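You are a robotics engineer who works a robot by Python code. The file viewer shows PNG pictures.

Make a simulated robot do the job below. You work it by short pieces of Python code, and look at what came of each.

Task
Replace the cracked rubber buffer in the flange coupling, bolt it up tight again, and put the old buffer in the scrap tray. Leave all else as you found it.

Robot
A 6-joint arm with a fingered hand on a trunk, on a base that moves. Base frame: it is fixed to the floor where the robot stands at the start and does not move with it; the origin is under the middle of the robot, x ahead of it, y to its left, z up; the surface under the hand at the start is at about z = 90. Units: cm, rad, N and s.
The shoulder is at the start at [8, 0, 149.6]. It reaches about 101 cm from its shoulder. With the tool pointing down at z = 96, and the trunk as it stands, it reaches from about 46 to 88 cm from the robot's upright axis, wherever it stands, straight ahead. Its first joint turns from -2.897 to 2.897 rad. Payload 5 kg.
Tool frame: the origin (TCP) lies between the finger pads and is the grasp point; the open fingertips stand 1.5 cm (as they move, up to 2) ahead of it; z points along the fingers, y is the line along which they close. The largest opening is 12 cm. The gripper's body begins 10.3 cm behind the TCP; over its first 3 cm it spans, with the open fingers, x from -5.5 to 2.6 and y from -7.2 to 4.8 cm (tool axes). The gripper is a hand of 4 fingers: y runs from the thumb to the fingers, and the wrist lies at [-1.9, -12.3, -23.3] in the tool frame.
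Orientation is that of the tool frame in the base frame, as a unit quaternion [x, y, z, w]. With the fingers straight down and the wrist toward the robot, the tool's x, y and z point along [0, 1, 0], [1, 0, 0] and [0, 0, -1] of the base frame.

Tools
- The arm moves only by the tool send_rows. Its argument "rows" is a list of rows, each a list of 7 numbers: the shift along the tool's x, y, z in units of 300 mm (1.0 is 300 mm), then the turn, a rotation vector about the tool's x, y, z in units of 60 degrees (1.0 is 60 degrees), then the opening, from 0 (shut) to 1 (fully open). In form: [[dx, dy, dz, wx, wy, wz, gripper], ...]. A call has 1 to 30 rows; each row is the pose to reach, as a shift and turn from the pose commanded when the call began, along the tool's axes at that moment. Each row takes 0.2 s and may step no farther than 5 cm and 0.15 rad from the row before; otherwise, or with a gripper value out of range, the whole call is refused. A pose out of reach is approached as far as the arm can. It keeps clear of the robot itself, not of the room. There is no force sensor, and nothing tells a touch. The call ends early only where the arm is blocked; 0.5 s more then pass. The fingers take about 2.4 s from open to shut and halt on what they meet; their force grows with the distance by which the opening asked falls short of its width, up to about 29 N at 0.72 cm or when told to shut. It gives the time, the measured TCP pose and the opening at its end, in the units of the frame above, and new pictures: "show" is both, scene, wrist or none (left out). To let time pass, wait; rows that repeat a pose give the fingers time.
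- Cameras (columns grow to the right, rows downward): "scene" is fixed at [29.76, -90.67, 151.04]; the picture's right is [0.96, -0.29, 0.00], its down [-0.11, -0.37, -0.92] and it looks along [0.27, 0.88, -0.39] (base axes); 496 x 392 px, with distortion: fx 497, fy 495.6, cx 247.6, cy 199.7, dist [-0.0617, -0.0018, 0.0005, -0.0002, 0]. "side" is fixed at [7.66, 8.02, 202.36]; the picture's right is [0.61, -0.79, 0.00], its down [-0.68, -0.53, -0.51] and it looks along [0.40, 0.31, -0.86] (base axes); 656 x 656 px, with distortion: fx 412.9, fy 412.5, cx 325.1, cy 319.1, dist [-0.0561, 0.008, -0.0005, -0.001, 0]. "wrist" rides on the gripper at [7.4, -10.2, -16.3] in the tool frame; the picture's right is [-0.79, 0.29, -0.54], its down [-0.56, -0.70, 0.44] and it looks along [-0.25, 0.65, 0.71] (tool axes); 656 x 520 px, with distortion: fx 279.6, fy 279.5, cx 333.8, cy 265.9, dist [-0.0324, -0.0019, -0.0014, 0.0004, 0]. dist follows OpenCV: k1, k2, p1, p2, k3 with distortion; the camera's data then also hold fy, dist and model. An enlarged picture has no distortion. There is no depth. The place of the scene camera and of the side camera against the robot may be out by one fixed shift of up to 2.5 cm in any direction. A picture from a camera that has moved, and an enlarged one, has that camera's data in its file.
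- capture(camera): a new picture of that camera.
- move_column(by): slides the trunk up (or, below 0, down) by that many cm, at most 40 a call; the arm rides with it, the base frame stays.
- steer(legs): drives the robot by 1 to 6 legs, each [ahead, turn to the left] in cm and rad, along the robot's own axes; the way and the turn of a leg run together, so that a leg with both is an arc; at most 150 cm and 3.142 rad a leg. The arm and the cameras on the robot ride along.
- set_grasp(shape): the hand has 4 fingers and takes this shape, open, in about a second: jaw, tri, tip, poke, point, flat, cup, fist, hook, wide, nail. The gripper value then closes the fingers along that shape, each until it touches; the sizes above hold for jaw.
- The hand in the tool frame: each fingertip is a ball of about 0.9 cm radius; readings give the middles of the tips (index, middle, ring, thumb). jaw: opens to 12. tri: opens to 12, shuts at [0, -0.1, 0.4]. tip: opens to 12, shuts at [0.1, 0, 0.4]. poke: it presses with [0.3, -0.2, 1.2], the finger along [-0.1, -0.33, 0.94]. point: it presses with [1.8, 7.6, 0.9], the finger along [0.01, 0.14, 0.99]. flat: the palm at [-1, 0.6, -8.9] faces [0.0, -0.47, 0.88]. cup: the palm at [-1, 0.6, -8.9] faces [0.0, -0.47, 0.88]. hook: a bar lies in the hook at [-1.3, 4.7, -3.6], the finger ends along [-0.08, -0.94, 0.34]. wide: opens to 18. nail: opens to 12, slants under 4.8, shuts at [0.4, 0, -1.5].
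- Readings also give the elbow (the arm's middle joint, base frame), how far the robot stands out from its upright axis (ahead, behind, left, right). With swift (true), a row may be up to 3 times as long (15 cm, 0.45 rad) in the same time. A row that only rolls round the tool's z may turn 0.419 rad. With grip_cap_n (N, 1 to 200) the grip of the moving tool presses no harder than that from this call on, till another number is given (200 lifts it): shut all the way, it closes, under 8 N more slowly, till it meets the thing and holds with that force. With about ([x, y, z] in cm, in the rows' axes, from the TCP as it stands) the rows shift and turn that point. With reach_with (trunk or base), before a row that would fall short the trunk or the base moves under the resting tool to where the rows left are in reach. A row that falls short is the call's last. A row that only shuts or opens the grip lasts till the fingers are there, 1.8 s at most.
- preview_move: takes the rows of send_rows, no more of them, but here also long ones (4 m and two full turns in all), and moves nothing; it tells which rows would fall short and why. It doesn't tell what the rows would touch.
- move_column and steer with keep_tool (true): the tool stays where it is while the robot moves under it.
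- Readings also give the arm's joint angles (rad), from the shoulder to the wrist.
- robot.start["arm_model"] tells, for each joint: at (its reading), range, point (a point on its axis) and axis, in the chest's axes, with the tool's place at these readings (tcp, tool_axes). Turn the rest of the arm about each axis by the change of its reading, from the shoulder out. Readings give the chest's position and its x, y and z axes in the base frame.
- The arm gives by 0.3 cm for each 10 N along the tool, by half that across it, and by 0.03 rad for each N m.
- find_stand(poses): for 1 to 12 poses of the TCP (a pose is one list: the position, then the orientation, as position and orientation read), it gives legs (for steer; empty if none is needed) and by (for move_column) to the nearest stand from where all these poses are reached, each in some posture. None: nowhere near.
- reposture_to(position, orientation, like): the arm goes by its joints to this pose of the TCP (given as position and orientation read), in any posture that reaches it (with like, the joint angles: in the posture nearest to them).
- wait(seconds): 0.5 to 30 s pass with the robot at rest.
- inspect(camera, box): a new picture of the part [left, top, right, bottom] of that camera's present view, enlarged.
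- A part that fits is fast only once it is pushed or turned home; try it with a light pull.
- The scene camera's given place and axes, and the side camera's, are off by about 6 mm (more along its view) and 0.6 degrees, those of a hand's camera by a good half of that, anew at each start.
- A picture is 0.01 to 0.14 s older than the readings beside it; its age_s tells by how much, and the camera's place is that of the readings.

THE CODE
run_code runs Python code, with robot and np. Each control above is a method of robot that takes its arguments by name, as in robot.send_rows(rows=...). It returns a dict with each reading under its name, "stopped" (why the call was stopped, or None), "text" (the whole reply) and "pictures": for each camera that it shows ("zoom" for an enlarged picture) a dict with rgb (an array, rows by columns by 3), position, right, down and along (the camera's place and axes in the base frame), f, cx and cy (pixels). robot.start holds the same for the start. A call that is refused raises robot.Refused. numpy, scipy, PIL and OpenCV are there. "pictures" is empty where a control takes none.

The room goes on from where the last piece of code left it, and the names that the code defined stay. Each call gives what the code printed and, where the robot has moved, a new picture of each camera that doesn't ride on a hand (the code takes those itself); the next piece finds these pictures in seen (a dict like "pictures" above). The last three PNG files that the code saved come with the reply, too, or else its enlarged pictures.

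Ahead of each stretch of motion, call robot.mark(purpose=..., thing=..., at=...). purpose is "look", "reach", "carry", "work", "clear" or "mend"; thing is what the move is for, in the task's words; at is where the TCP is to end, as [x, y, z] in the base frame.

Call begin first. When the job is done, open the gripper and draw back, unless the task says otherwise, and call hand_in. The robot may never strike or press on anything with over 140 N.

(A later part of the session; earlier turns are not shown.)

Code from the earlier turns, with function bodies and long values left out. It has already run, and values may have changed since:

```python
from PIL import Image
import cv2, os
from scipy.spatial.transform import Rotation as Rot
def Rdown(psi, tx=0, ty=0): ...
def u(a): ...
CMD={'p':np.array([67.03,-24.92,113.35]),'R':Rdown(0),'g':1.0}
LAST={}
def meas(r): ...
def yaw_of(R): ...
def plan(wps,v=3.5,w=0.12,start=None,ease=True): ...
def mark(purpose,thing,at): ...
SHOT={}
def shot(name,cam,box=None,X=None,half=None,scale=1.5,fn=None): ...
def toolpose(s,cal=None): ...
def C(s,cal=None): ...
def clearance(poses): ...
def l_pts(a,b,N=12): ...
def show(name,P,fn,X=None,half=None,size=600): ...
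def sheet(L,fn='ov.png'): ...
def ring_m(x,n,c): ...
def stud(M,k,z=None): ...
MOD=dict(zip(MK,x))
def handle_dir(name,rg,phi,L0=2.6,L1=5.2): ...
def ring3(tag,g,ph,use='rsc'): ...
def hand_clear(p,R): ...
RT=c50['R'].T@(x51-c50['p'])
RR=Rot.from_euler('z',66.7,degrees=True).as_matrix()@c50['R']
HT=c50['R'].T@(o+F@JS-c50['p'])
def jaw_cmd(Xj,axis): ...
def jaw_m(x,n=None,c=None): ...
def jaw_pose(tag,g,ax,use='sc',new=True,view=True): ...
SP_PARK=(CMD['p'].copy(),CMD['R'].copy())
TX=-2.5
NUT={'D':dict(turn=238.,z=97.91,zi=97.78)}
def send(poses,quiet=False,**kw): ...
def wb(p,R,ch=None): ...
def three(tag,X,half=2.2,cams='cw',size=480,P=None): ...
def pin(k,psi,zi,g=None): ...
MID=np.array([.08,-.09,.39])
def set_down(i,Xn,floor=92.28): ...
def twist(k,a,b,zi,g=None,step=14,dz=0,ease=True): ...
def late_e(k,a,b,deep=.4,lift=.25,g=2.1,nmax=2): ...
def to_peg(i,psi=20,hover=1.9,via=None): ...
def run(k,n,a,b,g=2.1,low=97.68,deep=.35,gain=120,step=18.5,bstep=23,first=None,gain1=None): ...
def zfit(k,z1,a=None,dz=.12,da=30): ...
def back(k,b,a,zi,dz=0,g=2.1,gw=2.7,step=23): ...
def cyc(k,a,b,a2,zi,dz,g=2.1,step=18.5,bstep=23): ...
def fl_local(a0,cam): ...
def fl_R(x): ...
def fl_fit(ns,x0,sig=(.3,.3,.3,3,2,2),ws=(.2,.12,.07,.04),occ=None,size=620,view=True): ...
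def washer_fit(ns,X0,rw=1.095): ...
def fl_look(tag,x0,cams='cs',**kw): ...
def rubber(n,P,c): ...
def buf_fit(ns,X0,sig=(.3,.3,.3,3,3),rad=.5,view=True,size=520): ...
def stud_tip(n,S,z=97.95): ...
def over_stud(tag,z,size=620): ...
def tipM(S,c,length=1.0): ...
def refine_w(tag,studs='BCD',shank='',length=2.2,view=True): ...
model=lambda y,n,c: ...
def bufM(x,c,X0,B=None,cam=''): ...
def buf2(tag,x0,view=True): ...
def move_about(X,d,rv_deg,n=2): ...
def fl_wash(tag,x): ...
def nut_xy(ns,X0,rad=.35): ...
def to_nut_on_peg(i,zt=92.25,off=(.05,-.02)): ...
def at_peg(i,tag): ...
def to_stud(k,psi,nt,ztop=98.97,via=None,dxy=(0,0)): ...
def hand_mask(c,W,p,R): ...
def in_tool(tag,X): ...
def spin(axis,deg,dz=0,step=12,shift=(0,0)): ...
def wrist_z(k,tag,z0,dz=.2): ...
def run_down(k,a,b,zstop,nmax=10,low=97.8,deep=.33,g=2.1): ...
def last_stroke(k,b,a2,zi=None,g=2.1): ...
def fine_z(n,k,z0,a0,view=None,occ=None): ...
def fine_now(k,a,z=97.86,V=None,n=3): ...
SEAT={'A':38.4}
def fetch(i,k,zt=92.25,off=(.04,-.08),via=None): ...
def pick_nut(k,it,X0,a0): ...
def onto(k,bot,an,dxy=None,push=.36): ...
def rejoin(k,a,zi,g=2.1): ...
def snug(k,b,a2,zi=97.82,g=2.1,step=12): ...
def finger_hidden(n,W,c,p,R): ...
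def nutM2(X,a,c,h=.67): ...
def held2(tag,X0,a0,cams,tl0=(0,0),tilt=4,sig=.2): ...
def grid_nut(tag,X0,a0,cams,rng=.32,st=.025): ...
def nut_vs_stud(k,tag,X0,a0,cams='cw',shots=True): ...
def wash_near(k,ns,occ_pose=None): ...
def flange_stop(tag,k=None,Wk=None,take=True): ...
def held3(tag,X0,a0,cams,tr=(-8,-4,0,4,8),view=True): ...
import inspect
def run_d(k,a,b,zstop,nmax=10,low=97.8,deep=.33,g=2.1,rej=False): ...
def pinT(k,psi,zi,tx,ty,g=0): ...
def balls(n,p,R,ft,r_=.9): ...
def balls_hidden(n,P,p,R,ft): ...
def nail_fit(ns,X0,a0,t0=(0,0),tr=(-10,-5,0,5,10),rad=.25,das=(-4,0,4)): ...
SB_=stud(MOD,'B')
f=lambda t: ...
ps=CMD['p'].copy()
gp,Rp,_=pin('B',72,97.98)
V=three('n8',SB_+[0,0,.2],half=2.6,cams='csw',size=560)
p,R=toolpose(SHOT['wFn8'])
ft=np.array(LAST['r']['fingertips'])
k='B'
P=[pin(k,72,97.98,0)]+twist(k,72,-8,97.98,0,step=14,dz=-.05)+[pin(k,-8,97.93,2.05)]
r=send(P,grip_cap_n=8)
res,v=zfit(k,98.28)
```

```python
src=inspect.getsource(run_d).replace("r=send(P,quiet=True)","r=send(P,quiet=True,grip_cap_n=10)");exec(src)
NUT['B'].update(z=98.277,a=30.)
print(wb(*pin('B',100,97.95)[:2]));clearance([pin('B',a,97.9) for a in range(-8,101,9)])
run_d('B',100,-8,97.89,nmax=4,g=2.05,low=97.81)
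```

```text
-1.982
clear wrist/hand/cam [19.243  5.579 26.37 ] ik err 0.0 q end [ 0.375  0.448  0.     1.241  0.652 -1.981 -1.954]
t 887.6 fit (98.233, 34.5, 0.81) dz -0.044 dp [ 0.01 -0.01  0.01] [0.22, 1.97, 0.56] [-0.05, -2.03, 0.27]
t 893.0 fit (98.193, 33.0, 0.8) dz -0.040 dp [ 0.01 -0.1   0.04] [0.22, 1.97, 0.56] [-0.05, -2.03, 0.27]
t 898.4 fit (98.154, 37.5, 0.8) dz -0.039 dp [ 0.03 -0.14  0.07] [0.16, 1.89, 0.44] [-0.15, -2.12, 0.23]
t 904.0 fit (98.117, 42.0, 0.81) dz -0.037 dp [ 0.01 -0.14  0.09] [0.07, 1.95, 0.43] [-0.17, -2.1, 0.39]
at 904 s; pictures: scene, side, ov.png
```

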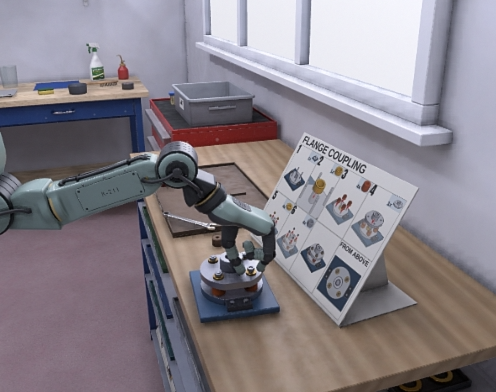

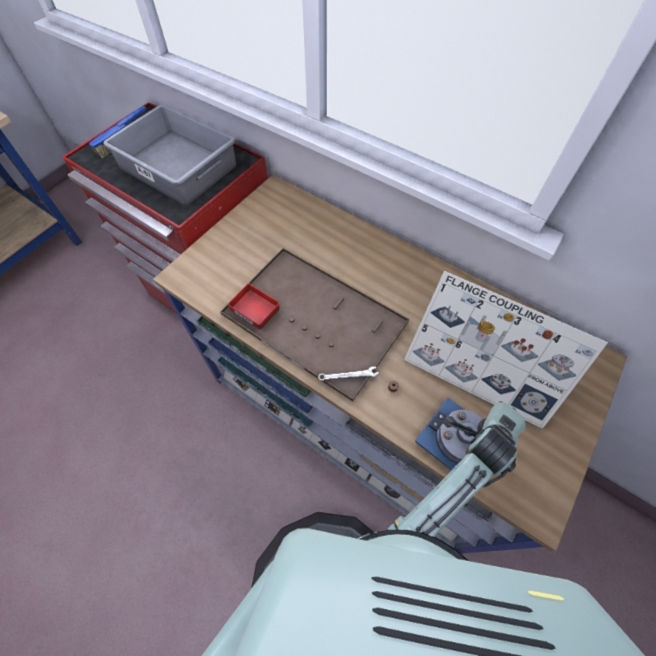

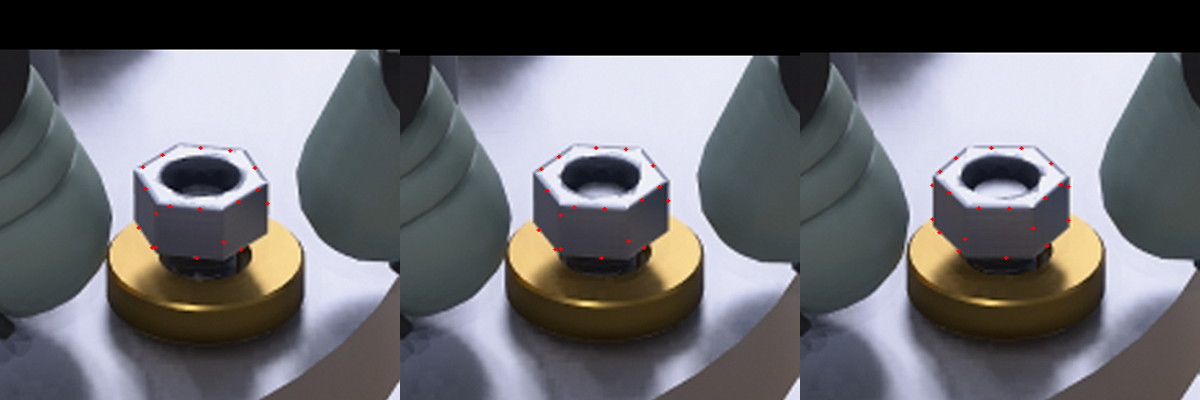

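```python
run_d('B',100,-8,97.885,nmax=7,g=2.05,low=97.79)
```

```text
t 909.4 fit (98.074, 39.0, 0.79) dz -0.043 dp [ 0.13 -0.1   0.11] [0.24, 2.03, 0.54] [0.01, -2.15, 0.26]
t 914.8 fit (98.031, 39.0, 0.8) dz -0.043 dp [-0.01  0.12 -0.02] [0.24, 2.03, 0.54] [-0.17, -1.99, 0.26]
t 920.3 fit (98.005, 21.0, 0.75) dz -0.026 dp [ 0.04  0.09 -0.02] [0.24, 2.03, 0.54] [-0.06, -2.06, 0.32]
t 925.5 fit (97.978, 21.0, 0.74) dz -0.027 dp [0.01 0.08 0.03] [-0.01, 1.87, 0.38] [-0.07, -2.02, 0.3]
t 930.7 fit (97.938, 36.0, 0.77) dz -0.040 dp [-0.09  0.14  0.03] [0.29, 1.97, 0.5] [-0.07, -1.98, 0.34]
t 936.3 fit (97.905, 42.0, 0.81) dz -0.033 dp [ 0.04 -0.07  0.11] [0.21, 2.0, 0.5] [-0.04, -2.12, 0.36]
t 941.6 fit (97.876, 22.5, 0.75) dz -0.029 dp [0.08 0.1  0.08] [0.23, 2.04, 0.53] [0.0, -1.95, 0.3]
at 942 s; pictures: scene, side, ov.png
```

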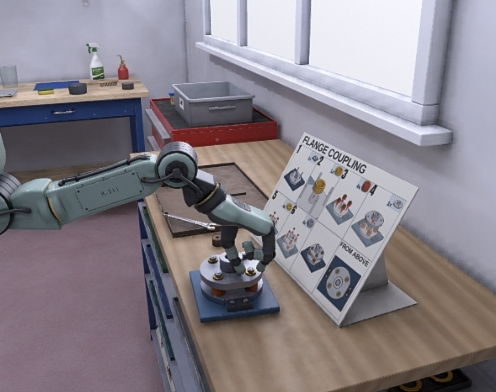

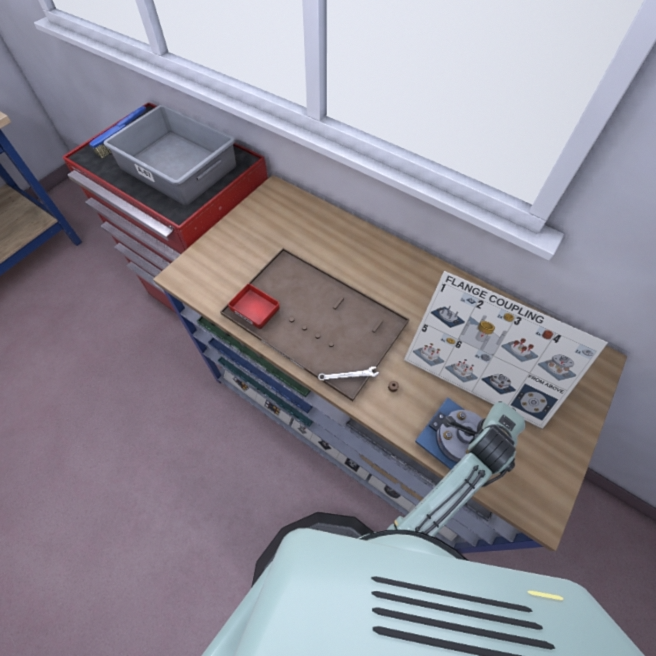

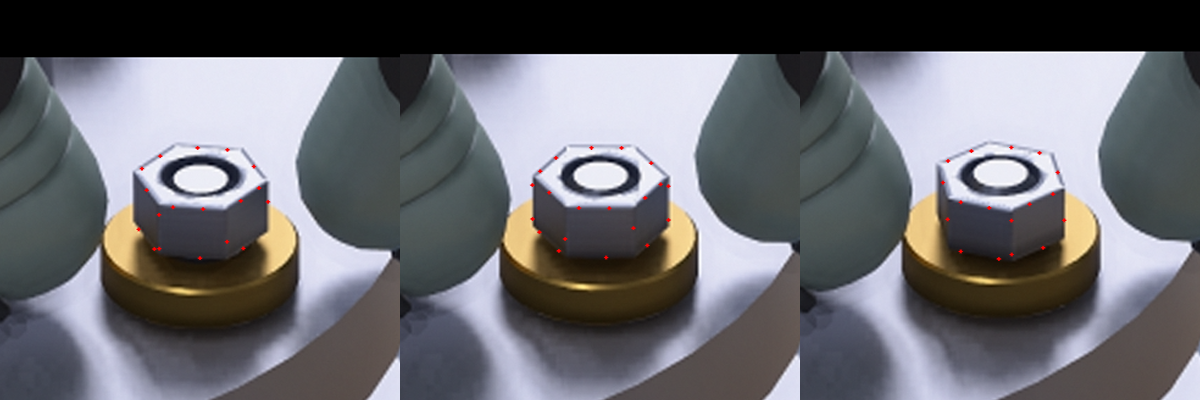

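```python
V=[];z,a=fine_now('B',22.5,z=97.92,V=V)
run_d('B',100,-8,97.8,nmax=1,g=2.05,low=97.79)
z,a=fine_now('B',NUT['B']['a'],z=97.88,V=V);sheet([V[2],V[-1]])
```

```text
B fine [97.931 97.932 97.932] angle [23.3 23.  23.4] turn above old tight 227
t 946.7 fit (97.853, 30.0, 0.75) dz -0.023 dp [-0.13 -0.01  0.22] [0.23, 2.04, 0.53] [-0.1, -2.08, 0.43]
B fine [97.908 97.907 97.907] angle [29.1 29.1 29. ] turn above old tight 156
at 947 s; pictures: scene, side, ov.png
```

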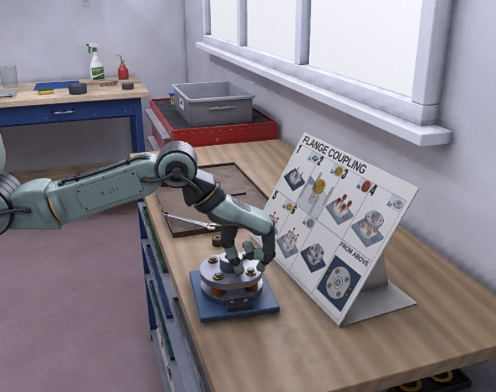

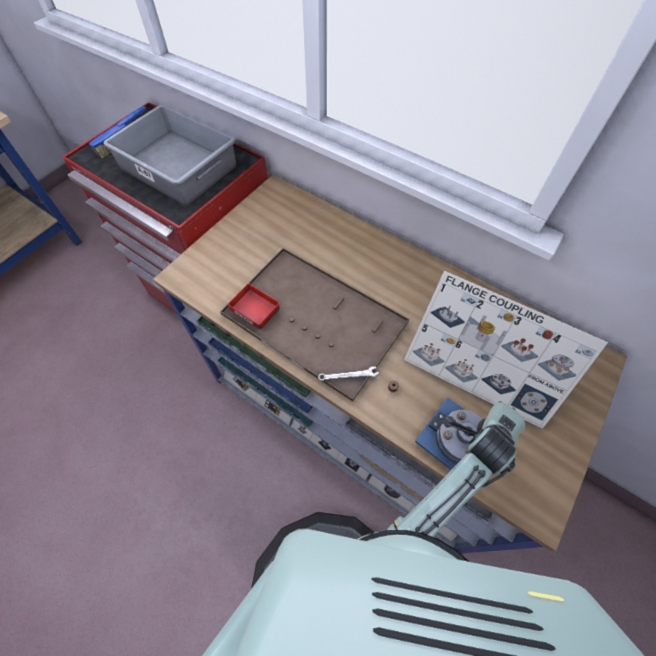

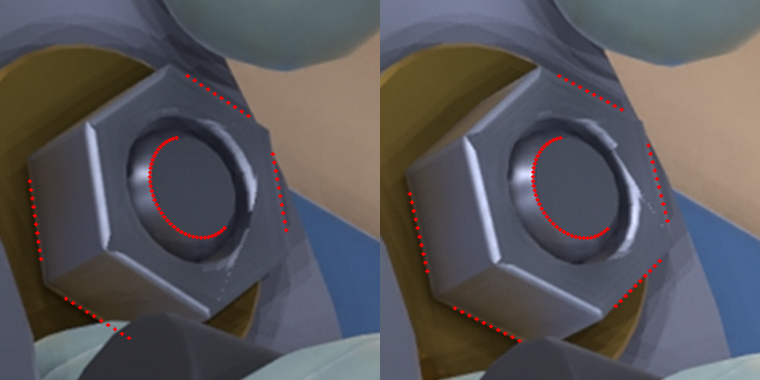

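```python
def stroke(k,a,b,zi,g=2.2,step=14,cap=10,zf=97.87):
    y=round(yaw_of(CMD['R']),1)
    P=twist(k,y,a,NUT[k]['zi'],g,step=23,dz=zi-NUT[k]['zi'])+[pin(k,a,zi,0)]+twist(k,a,b,zi,0,step=step);NUT[k]['zi']=zi
    mark('work','nut %s of the flange coupling'%k,P[-1][0])
    r=send(P,grip_cap_n=cap);print(r['fingertips'][0],r['fingertips'][3])
    r=send([pin(k,b,zi,g)],quiet=True)
    res,v=zfit(k,NUT[k]['z']-.02,dz=.08);print(res);V=[];NUT[k]['z']=res[0]
    z,a=fine_now(k,res[1],z=zf,V=V);sheet([cv2.resize(v,(380,380)),V[-1]]);return z,a
stroke('B',100,-10,97.8,g=2.2,zf=97.88)
```

```text
t 951.1 p [56.25 -7.51 98.73] dp [ 0.193 -0.008  0.534] drot(deg,base) [-0.18 -0.34  0.22] yaw -9.7 grip 0.0 STOP: None
[0.38, 0.3, 0.4] [-0.42, -0.48, 0.14]
(97.832, 22.5, 0.72)
B fine [97.886 97.886 97.884] angle [22.8 22.7 22.4] turn above old tight 93
at 952 s; pictures: scene, side, ov.png
```

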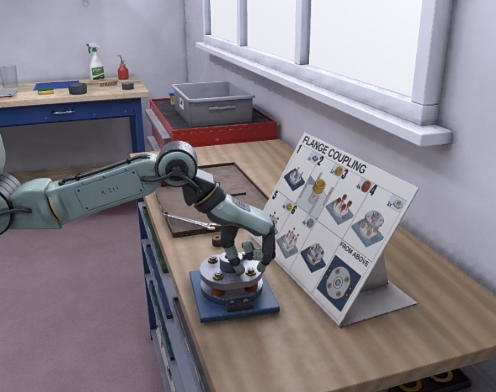

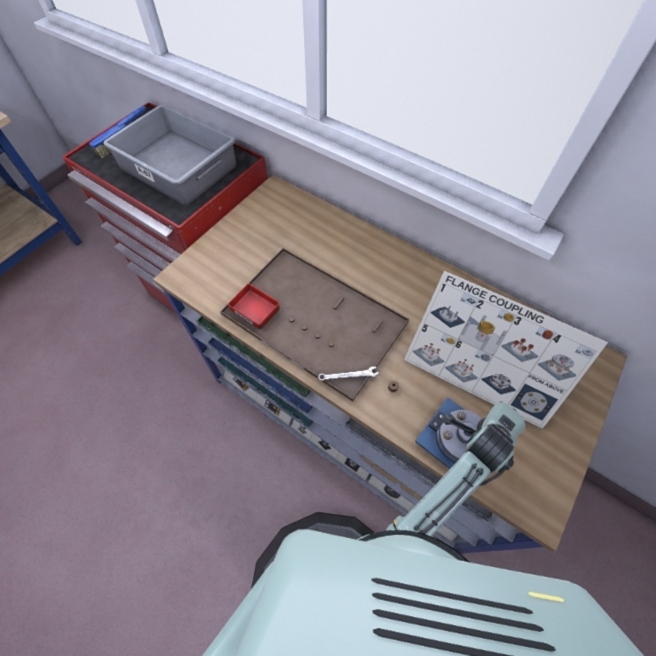

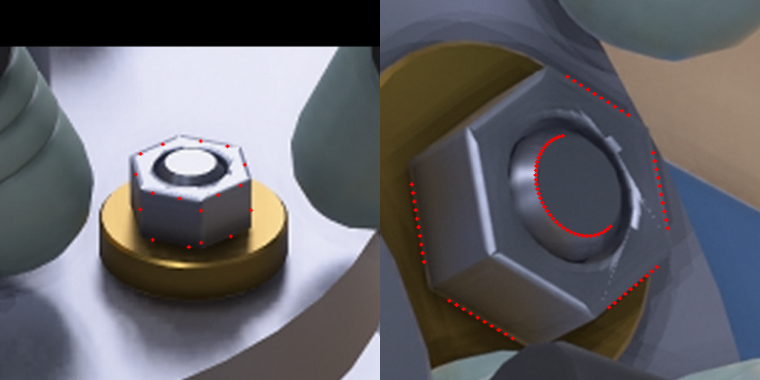

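```python
stroke('B',101,-6,97.75,g=2.2,cap=5.5,zf=97.86,step=15)
```

```text
t 956.9 p [56.11 -7.36 98.3 ] dp [0.047 0.138 0.154] drot(deg,base) [ 0.27  0.03 -0.04] yaw -6.0 grip 0.13 STOP: None
[0.41, 0.95, 0.5] [-0.18, -1.15, 0.31]
(97.835, 45.0, 0.69)
B fine [97.859 97.858 97.856] angle [45.7 45.6 45.7] turn above old tight 13
at 959 s; pictures: scene, side, ov.png
```

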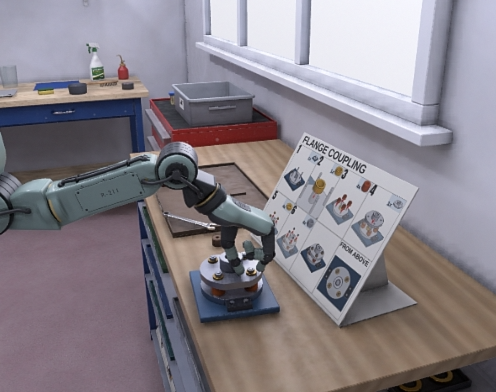

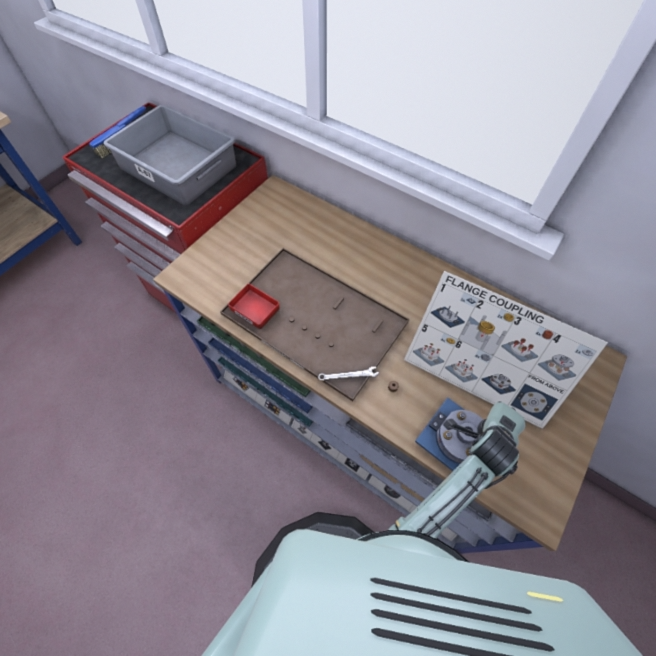

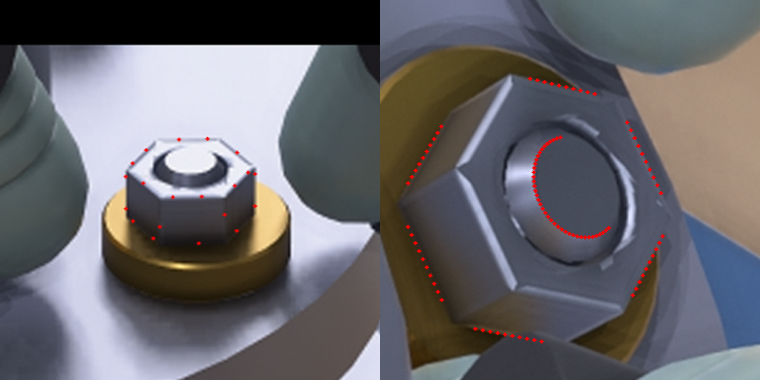

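```python
SEAT['B']=45.7
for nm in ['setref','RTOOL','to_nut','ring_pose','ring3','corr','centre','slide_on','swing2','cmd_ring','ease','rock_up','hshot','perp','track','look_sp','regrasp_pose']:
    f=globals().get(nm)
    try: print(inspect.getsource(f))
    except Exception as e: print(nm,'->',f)
print(SP_PARK)
```

```text
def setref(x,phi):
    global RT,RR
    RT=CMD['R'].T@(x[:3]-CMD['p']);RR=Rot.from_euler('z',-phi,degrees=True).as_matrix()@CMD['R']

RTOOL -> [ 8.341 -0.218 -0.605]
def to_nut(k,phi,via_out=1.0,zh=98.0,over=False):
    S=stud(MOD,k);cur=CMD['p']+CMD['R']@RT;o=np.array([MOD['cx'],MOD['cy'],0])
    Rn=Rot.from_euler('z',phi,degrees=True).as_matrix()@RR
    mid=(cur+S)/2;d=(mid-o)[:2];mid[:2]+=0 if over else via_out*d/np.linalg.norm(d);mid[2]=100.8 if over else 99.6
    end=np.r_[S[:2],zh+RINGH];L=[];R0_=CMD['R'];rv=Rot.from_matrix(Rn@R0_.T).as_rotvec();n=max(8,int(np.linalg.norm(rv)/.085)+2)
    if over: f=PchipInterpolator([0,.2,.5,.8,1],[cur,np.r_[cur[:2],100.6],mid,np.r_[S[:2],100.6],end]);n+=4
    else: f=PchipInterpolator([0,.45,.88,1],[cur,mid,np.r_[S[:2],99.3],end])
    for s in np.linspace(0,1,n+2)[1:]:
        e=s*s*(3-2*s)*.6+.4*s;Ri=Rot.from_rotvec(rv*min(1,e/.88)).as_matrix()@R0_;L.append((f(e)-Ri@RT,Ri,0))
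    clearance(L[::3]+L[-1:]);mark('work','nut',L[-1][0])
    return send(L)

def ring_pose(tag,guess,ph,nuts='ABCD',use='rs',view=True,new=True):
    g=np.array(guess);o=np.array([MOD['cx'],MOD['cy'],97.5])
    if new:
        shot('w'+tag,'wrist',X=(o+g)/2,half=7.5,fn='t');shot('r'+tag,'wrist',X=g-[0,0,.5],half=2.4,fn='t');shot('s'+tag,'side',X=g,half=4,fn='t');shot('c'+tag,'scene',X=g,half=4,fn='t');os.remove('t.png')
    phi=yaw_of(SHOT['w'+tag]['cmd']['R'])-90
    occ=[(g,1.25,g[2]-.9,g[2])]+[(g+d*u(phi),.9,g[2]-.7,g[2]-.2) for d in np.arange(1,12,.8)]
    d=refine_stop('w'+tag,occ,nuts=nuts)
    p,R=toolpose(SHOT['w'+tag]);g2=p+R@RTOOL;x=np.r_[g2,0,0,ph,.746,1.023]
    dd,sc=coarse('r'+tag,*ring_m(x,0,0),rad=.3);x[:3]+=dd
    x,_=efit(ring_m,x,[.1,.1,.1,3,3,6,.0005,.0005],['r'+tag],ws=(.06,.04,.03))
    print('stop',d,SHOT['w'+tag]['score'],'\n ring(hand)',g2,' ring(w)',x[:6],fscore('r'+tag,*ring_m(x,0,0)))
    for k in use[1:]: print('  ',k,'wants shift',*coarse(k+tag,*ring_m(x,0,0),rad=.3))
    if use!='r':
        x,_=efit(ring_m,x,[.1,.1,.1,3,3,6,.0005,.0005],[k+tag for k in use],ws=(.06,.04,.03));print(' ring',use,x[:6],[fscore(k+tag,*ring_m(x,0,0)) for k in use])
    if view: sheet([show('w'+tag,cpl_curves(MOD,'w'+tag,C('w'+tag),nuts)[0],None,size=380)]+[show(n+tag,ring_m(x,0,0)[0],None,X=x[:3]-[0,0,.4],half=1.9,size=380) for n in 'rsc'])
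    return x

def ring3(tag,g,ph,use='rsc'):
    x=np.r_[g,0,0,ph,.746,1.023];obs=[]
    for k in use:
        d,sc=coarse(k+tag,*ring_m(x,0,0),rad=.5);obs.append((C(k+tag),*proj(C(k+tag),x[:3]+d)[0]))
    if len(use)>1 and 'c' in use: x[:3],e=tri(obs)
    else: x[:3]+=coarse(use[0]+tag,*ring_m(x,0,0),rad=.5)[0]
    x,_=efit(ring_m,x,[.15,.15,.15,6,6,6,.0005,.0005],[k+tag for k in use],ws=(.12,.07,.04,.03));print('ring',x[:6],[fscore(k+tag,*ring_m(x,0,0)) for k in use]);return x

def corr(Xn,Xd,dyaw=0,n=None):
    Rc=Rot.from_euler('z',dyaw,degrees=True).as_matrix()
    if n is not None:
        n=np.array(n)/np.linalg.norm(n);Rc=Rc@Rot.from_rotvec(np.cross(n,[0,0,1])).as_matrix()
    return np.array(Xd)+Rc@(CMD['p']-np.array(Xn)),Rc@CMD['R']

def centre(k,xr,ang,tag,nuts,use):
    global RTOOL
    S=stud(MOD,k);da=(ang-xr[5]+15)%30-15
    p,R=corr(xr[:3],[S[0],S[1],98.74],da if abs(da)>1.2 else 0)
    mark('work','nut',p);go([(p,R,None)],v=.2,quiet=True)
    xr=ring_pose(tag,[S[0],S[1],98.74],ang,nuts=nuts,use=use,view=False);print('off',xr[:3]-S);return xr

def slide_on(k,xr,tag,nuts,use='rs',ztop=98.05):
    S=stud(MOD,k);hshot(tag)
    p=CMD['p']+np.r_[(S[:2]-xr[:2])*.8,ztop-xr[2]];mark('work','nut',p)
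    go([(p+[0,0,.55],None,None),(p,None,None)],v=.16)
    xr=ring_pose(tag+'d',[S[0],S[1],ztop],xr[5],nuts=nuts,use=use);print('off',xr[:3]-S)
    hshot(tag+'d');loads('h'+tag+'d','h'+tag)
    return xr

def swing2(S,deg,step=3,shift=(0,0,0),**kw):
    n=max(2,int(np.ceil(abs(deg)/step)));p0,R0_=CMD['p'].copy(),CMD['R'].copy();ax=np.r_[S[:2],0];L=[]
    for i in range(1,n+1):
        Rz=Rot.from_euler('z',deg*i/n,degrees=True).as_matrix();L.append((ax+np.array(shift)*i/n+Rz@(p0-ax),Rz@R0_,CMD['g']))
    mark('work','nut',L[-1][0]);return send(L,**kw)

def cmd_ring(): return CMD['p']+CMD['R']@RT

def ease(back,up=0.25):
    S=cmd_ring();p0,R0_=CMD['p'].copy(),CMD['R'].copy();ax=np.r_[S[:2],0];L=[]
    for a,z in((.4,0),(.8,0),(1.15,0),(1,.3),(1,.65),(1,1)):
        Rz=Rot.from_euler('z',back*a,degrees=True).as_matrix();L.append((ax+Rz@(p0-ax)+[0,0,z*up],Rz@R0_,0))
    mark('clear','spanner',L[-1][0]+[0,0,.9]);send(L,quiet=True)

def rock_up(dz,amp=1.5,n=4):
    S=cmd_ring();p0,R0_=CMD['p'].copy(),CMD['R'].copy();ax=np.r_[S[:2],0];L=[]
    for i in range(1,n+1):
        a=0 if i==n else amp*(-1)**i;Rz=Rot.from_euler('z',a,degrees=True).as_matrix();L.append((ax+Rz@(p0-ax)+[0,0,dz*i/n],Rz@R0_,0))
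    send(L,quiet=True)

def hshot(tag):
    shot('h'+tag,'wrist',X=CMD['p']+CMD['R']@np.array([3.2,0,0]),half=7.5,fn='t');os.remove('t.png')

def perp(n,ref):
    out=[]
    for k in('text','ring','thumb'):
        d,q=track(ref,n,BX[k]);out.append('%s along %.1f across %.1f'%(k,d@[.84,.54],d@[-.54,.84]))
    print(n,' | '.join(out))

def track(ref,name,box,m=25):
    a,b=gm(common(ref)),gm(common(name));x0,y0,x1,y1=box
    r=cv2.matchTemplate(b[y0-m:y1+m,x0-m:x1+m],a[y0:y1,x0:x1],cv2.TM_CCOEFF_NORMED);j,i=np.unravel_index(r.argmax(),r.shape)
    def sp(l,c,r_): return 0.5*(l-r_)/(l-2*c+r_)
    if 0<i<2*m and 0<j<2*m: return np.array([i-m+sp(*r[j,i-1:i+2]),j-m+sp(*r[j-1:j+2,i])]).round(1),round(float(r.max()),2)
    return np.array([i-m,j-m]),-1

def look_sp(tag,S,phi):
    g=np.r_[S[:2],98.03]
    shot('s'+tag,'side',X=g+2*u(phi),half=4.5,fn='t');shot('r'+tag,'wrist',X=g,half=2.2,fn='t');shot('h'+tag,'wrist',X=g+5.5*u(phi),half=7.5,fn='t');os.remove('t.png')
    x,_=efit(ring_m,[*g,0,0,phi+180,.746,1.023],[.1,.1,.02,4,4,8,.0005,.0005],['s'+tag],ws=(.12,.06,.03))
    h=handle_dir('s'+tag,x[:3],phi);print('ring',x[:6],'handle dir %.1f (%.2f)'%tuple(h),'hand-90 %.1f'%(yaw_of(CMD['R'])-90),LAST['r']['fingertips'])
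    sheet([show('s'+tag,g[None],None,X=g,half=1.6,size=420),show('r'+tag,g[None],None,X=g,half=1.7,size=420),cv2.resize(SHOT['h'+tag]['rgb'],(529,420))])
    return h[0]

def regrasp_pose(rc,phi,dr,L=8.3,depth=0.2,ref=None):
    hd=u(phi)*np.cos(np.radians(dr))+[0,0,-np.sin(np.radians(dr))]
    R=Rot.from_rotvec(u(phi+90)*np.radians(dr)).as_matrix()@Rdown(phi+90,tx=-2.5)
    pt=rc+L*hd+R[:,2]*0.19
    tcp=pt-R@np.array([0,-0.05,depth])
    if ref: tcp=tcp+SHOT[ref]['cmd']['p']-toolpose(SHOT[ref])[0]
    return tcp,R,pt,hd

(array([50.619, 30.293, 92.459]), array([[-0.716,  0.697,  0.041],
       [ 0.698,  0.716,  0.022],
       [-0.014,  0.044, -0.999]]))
at 959 s; pictures: none, as the robot has not moved
```

```python
z_=robot.inspect(camera='side',box=[400,265,615,435])['pictures']['zoom'];Image.fromarray(z_['rgb']).resize((1200,1200*z_['rgb'].shape[0]//z_['rgb'].shape[1])).save('board.png')
z_=robot.inspect(camera='scene',box=[290,150,420,270])['pictures']['zoom'];Image.fromarray(z_['rgb']).resize((1000,1000*z_['rgb'].shape[0]//z_['rgb'].shape[1])).save('board2.png')
def ringc(k,phi,z=98.05):
    R=Rot.from_euler('z',phi,degrees=True).as_matrix()@RR;return np.r_[stud(MOD,k)[:2],z]-R@RT,R
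for k,phs in(('A',(-81.6,-100,-120)),('B',(-74.3,-95,-115))):
    print(k,[(ph,wb(*ringc(k,ph)),hand_clear(*ringc(k,ph))) for ph in phs])
for k,axs in(('C',(-70.7,-85,-100)),('D',(0.2,-15,-30,-45))):
    for d in(0,-2): print(k,d,[(a,wb(*jaw_cmd(np.r_[stud(MOD,k)[:2],97.56]+d*u(a),a)),hand_clear(*jaw_cmd(np.r_[stud(MOD,k)[:2],97.56]+d*u(a),a))) for a in axs])
print(wb(*SP_PARK))
shot('sp','side',X=np.array([49.6,31,92]),half=9,fn='sp');shot('cp','scene',X=np.array([49.6,31,92]),half=9,fn='t');os.remove('t.png')
```

```text
A [(-81.6, -1.29, np.float64(13.83)), (-100, -1.172, np.float64(16.04)), (-120, -1.153, np.float64(18.72))]
B [(-74.3, -1.29, np.float64(7.13)), (-95, -1.179, np.float64(9.81)), (-115, -1.162, np.float64(12.35))]
C 0 [(-70.7, -1.15, np.float64(6.93)), (-85, -1.195, np.float64(5.33)), (-100, -1.293, np.float64(4.22))]
C -2 [(-70.7, -1.154, np.float64(7.29)), (-85, -1.208, np.float64(5.27)), (-100, -1.309, np.float64(3.71))]
D 0 [(0.2, -1.81, np.float64(19.84)), (-15, -1.615, np.float64(18.36)), (-30, -1.416, np.float64(16.76)), (-45, -1.244, np.float64(14.91))]
D -2 [(0.2, -1.823, np.float64(21.57)), (-15, -1.613, np.float64(19.96)), (-30, -1.398, np.float64(18.14)), (-45, -1.22, np.float64(15.97))]
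-1.015
at 959 s; pictures: board.png, board2.png, sp.png
```

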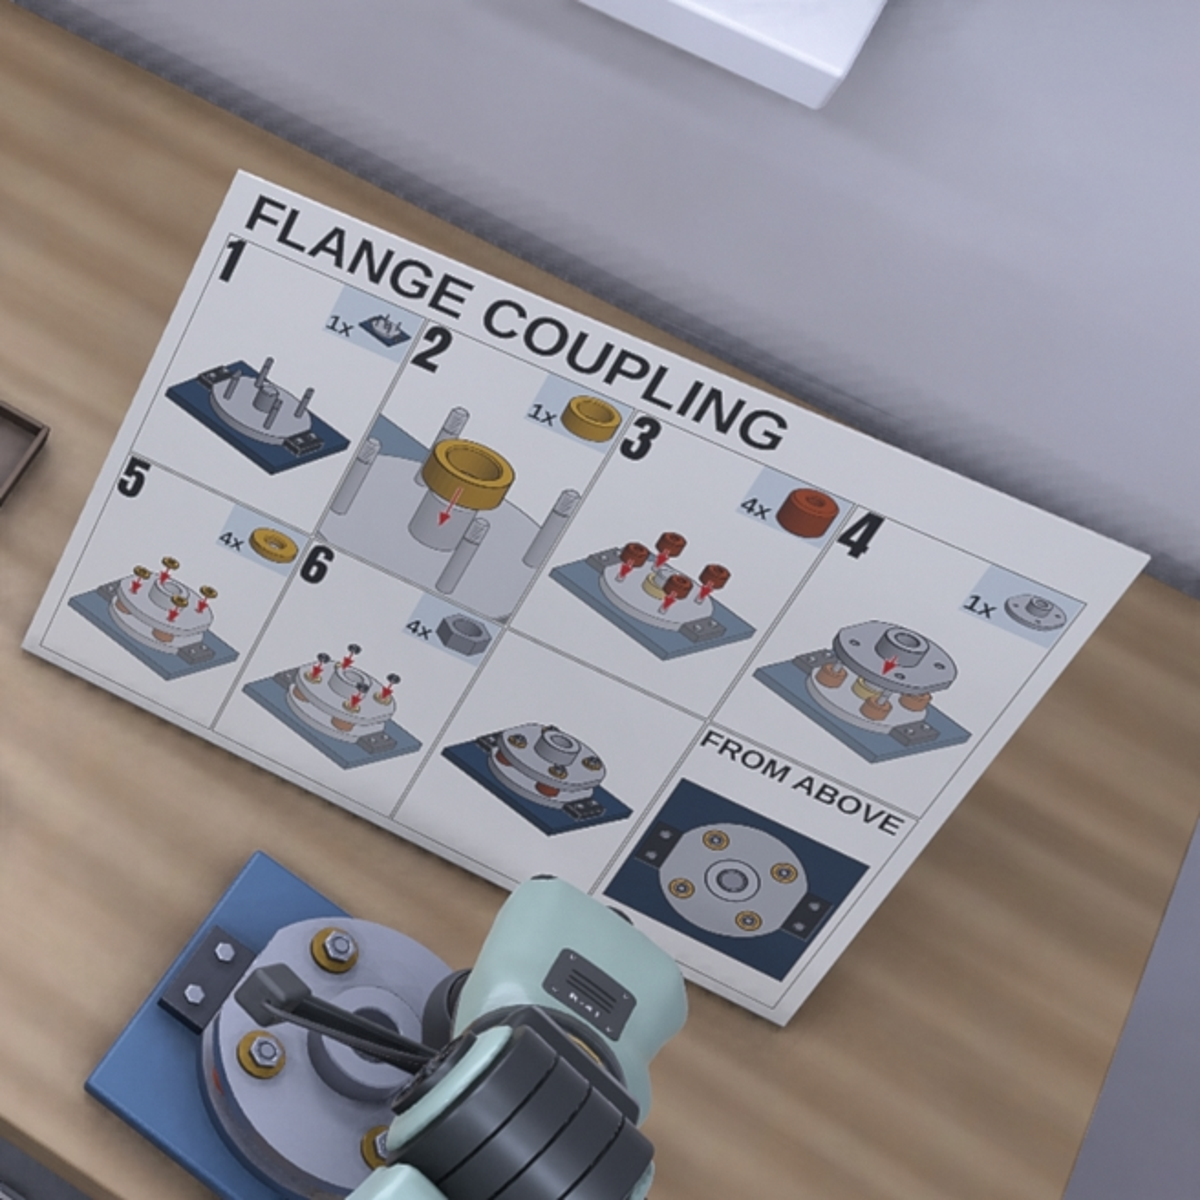

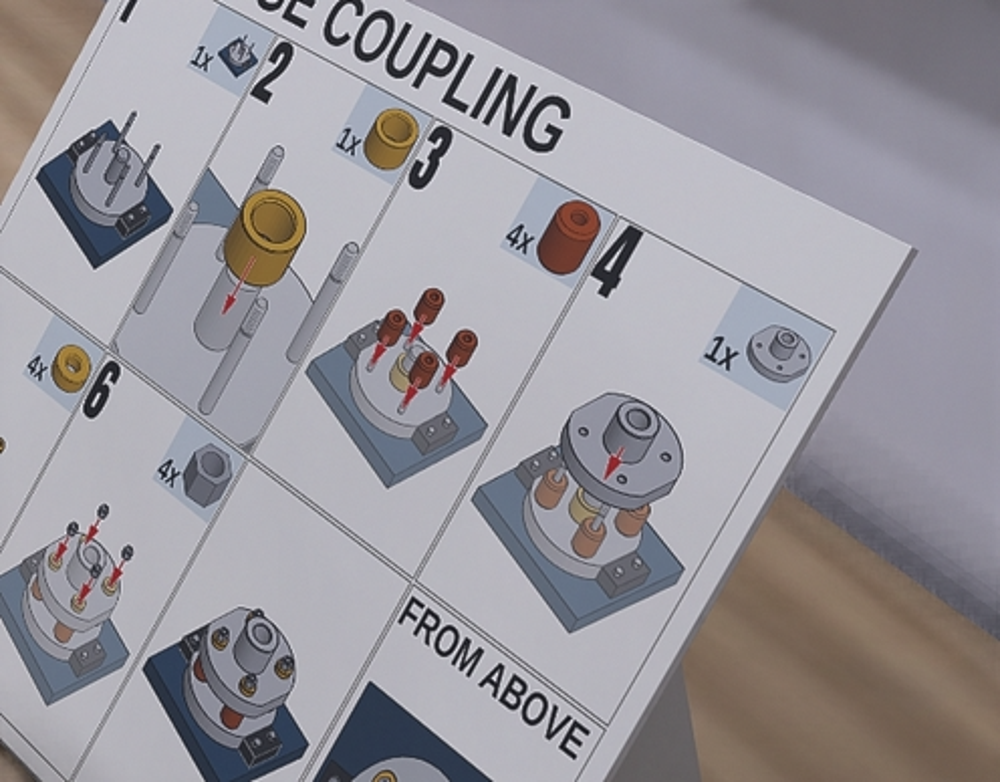

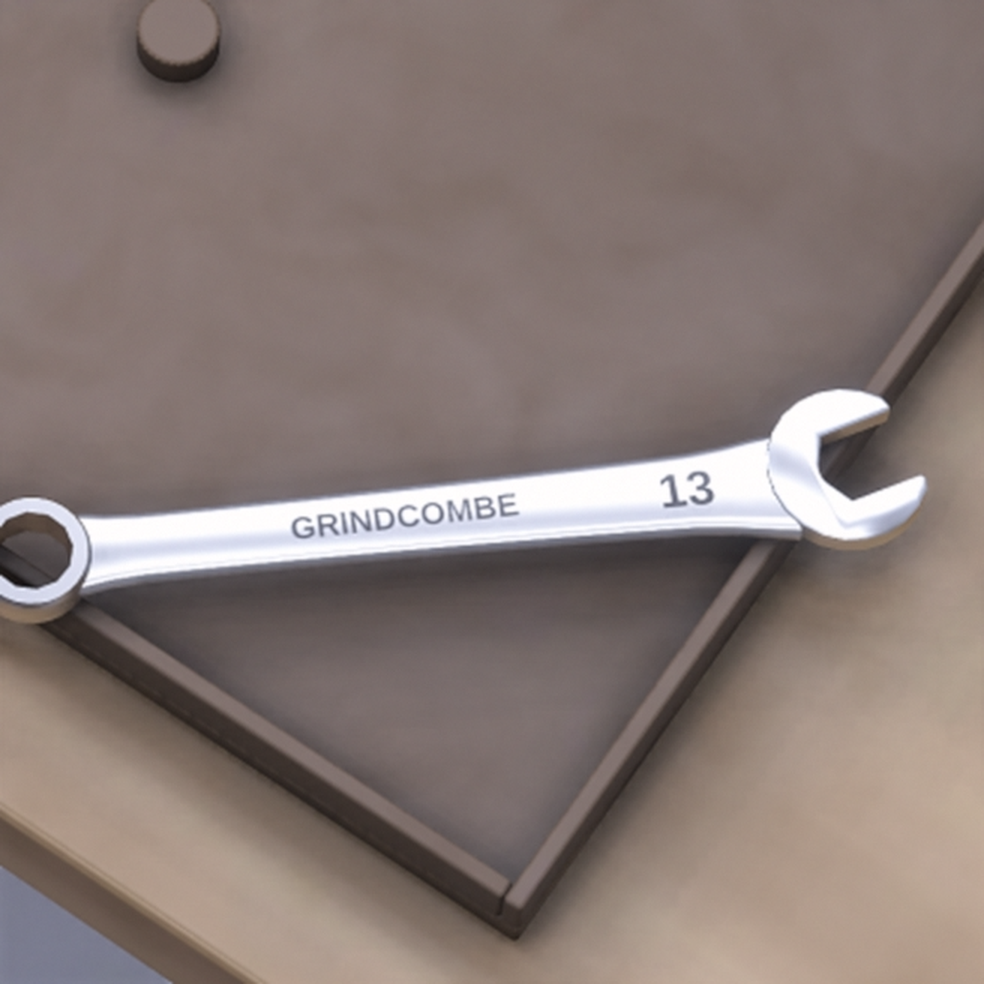

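```python
g=np.array([44.55,36.1,92.65])
shot('sq','side',X=g,half=4,fn='t');shot('cq','scene',X=g,half=4,fn='t')
gj=np.array([55.2,25.5,92.05])
shot('sj','side',X=gj,half=4,fn='t');shot('cj','scene',X=gj,half=4,fn='t');os.remove('t.png')
pp,Rp=SP_PARK;print('by park pose',pp+Rp@RT,pp+Rp@HT)
sheet([show('sq',g[None],None,X=g,half=2.5,size=450),show('cq',g[None],None,X=g,half=2.5,size=450),show('sj',gj[None],None,X=gj,half=2.5,size=450),show('cj',gj[None],None,X=gj,half=2.5,size=450)])
```

```text
by park pose [44.623 35.92  92.785] [55.351 25.326 92.399]
at 959 s; pictures: ov.png
```

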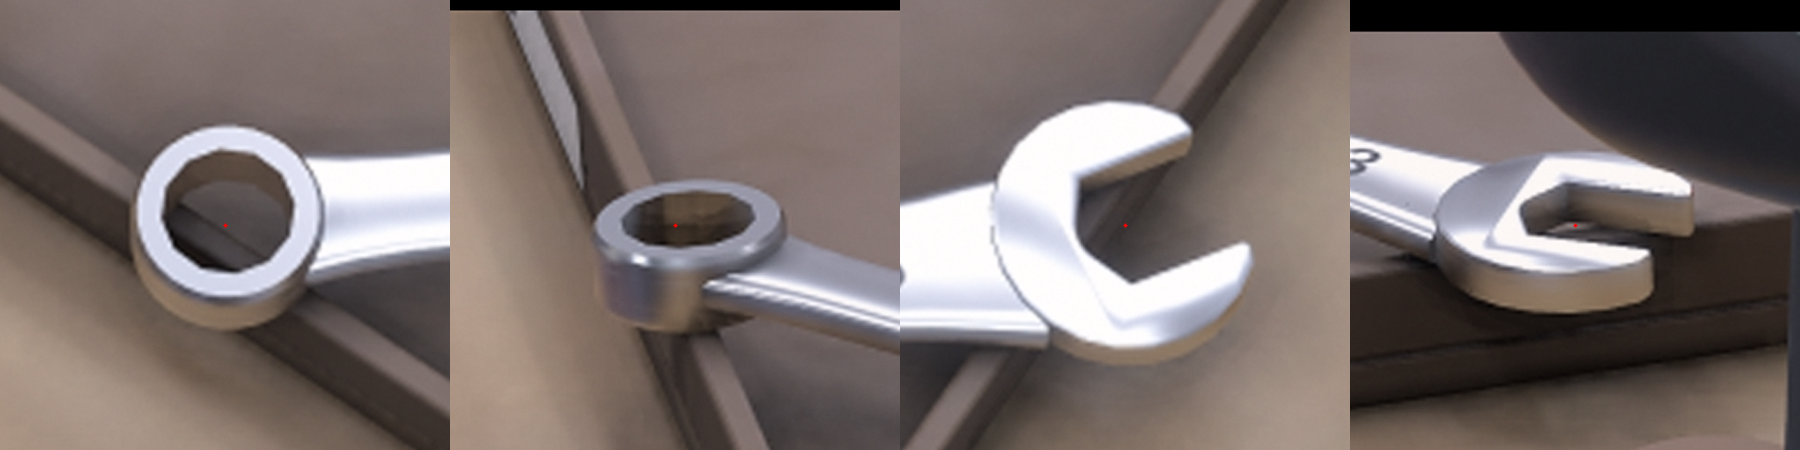

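```python
xr=ring3('q',g+[.1,.1,0],135,use='sc')
xj=jaw_pose('j',gj+[.05,-.05,0],-29.5,new=False,view=False)
sheet([show(k+'q',ring_m(xr,0,0)[0],None,X=xr[:3],half=2,size=450) for k in 'sc']+[show(k+'j',jaw_m(xj)[0],None,X=xj[:3],half=2,size=450) for k in 'sc'])
rm=xr[:3]-[0,0,.42];dv=xj[:3]-rm;print('length',np.linalg.norm(dv),'dir',np.degrees(np.arctan2(dv[1],dv[0])),'slope',np.degrees(np.arcsin(dv[2]/np.linalg.norm(dv))))
print(handle_dir('sq',xr[:3],-45))
print('park frame: ring',Rp.T@(xr[:3]-pp),'jaw',Rp.T@(xj[:3]-pp))
```

```text
ring [ 44.7    36.174  92.673   0.475  -0.612 134.414] [0.98, 0.93]
jaw [ 55.331  25.368  92.015   0.104  -0.665 -31.113] [0.01, 0.01] [1.0, 1.0]
length 15.160388161388115 dir -45.46657225334965 slope -0.8991941367556279
[-46.149   0.565]
park frame: ring [ 8.339  0.09  -0.327] jaw [-6.805 -0.258  0.528]
at 959 s; pictures: ov.png
```

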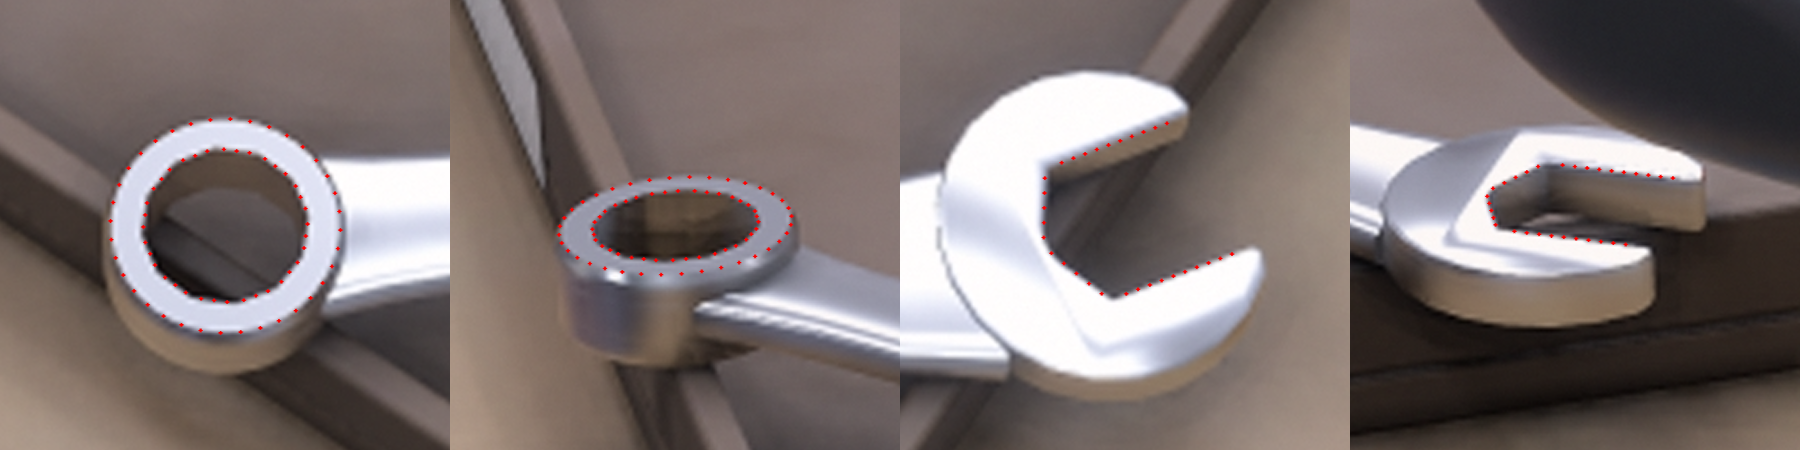

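```python
phi=-45.5;hd=dv/np.linalg.norm(dv)
Rg=Rot.from_rotvec(u(phi+90)*np.radians(.9)).as_matrix()@Rdown(phi+90,tx=-2.5)
GSP=rm+8.3*hd-Rg@np.array([0,-.08,.05]);print(GSP,Rg.T@(xr[:3]-GSP),Rg.T@(xj[:3]-GSP),wb(GSP,Rg))
ps=CMD['p'].copy()
P=plan([(ps+[0,0,1.7],None,2.2),(ps+[-.2,2.5,4.2],Rdown(2,TX),3.6)],v=[1.3,2.2],w=.14);clearance(P)
mark('clear','nut B of the flange coupling',P[-1][0]);r=send(P)
mark('reach','spanner',GSP)
r=robot.set_grasp(shape='tri');LAST['r']=r;CMD['g']=1
P=plan([((53.5,10,102),Rdown(22,TX),7),(GSP+[.3,-3,5.5],Rg,3.2),(GSP+[0,0,2.2],Rg,3.0)],v=[4.2,4,2],w=.14);clearance(P);print(len(P))
r=send(P,grip_cap_n=6);print(r['fingertips'])
V=three('g1',GSP+[0,0,.6],half=4.5,cams='csw',size=600);sheet(V)
```

```text
[50.576 30.312 92.176] [ 8.307 -0.067 -0.37 ] [-6.86  -0.076  0.05 ] -1.011
clear wrist/hand/cam [31.339  7.019 26.942] ik err 0.0 q end [ 0.211 -0.028  0.     2.008  0.161 -1.309 -0.233]
t 959.8 p [ 55.92  -4.92 102.35] dp [0.057 0.078 0.004] drot(deg,base) [-0.12 -0.34 -0.06] yaw 1.9 grip 3.06 STOP: None
clear wrist/hand/cam [25.295  7.114 30.361] ik err 0.0 q end [-0.508  0.042  0.     1.691  0.207 -1.074 -0.3  ]
13
t 964.0 p [50.55 30.27 94.29] dp [-0.026 -0.042 -0.086] drot(deg,base) [-0.26  0.01 -0.17] yaw 44.3 grip 3.12 STOP: None
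[[1.05, 2.39, 0.5], [-1.12, 2.51, 0.39], [-3.28, -0.94, -6.49], [-0.01, -2.58, 0.31]]
at 964 s; pictures: scene, side, ov.png
```

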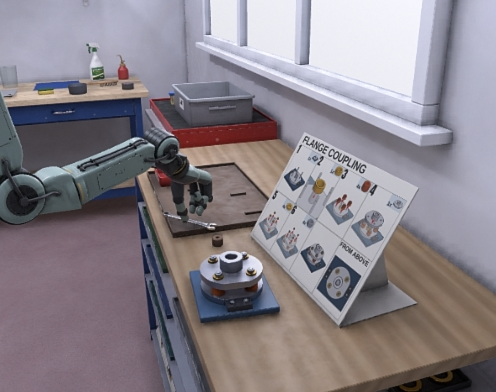

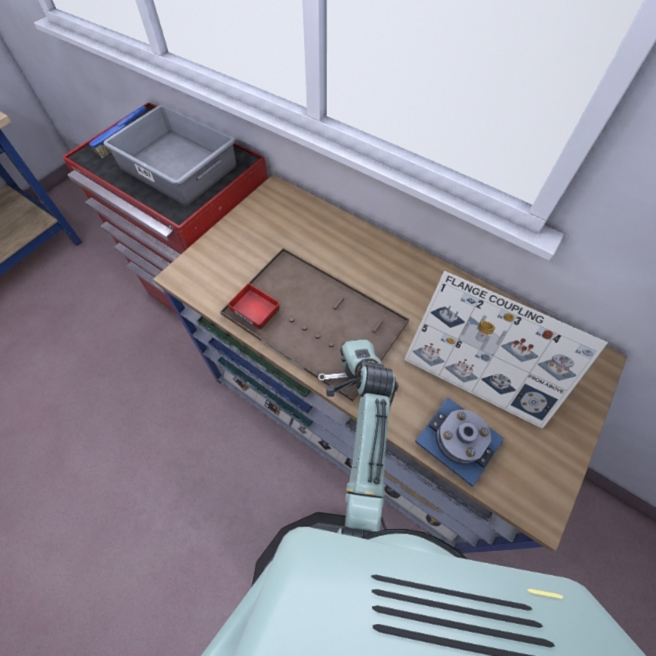

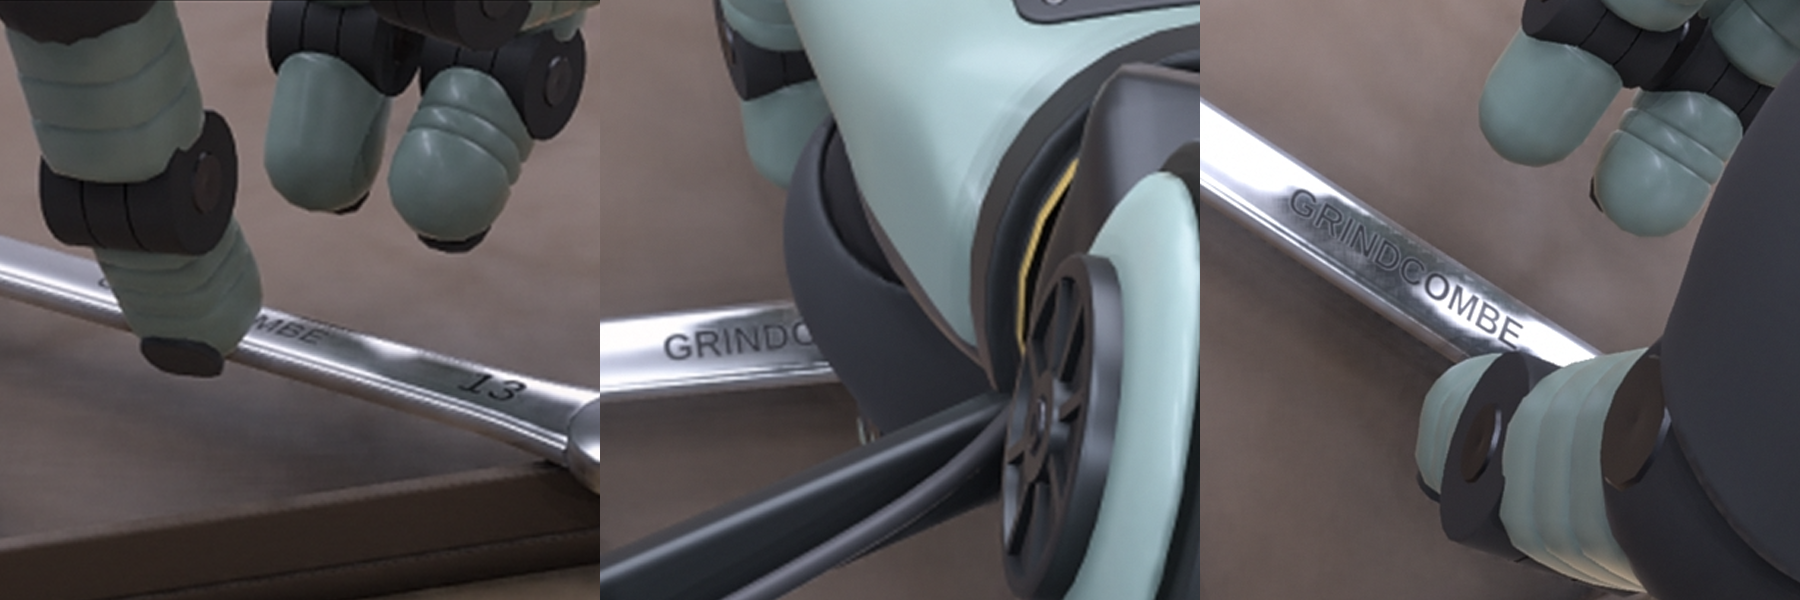

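```python
ft=np.array(LAST['r']['fingertips']);p,R=meas(LAST['r'])
def balls3(n,p,R,ft,idx=(0,1,3),r_=.9):
    c=C(n);out=[]
    for t in ft[list(idx)]:
        X=p+R@t;a=X-c['position'];a/=np.linalg.norm(a);e1=np.cross(a,[0,0,1]);e1/=np.linalg.norm(e1);e2=np.cross(a,e1)
        out+=[X+r_*(np.cos(h)*e1+np.sin(h)*e2) for h in np.linspace(0,2*np.pi,30)]
    return np.array(out)
L=np.concatenate([l_pts(rm+2.5*hd+s*.57*u(phi+90),rm+11*hd+s*.57*u(phi+90),25)[0] for s in(-1,1)])
sheet([show(n,np.r_[balls3(n,p,R,ft),L],None,X=GSP+[0,0,1],half=4,size=800) for n in('cg1','wg1')])
```

```text
at 964 s; pictures: ov.png
```

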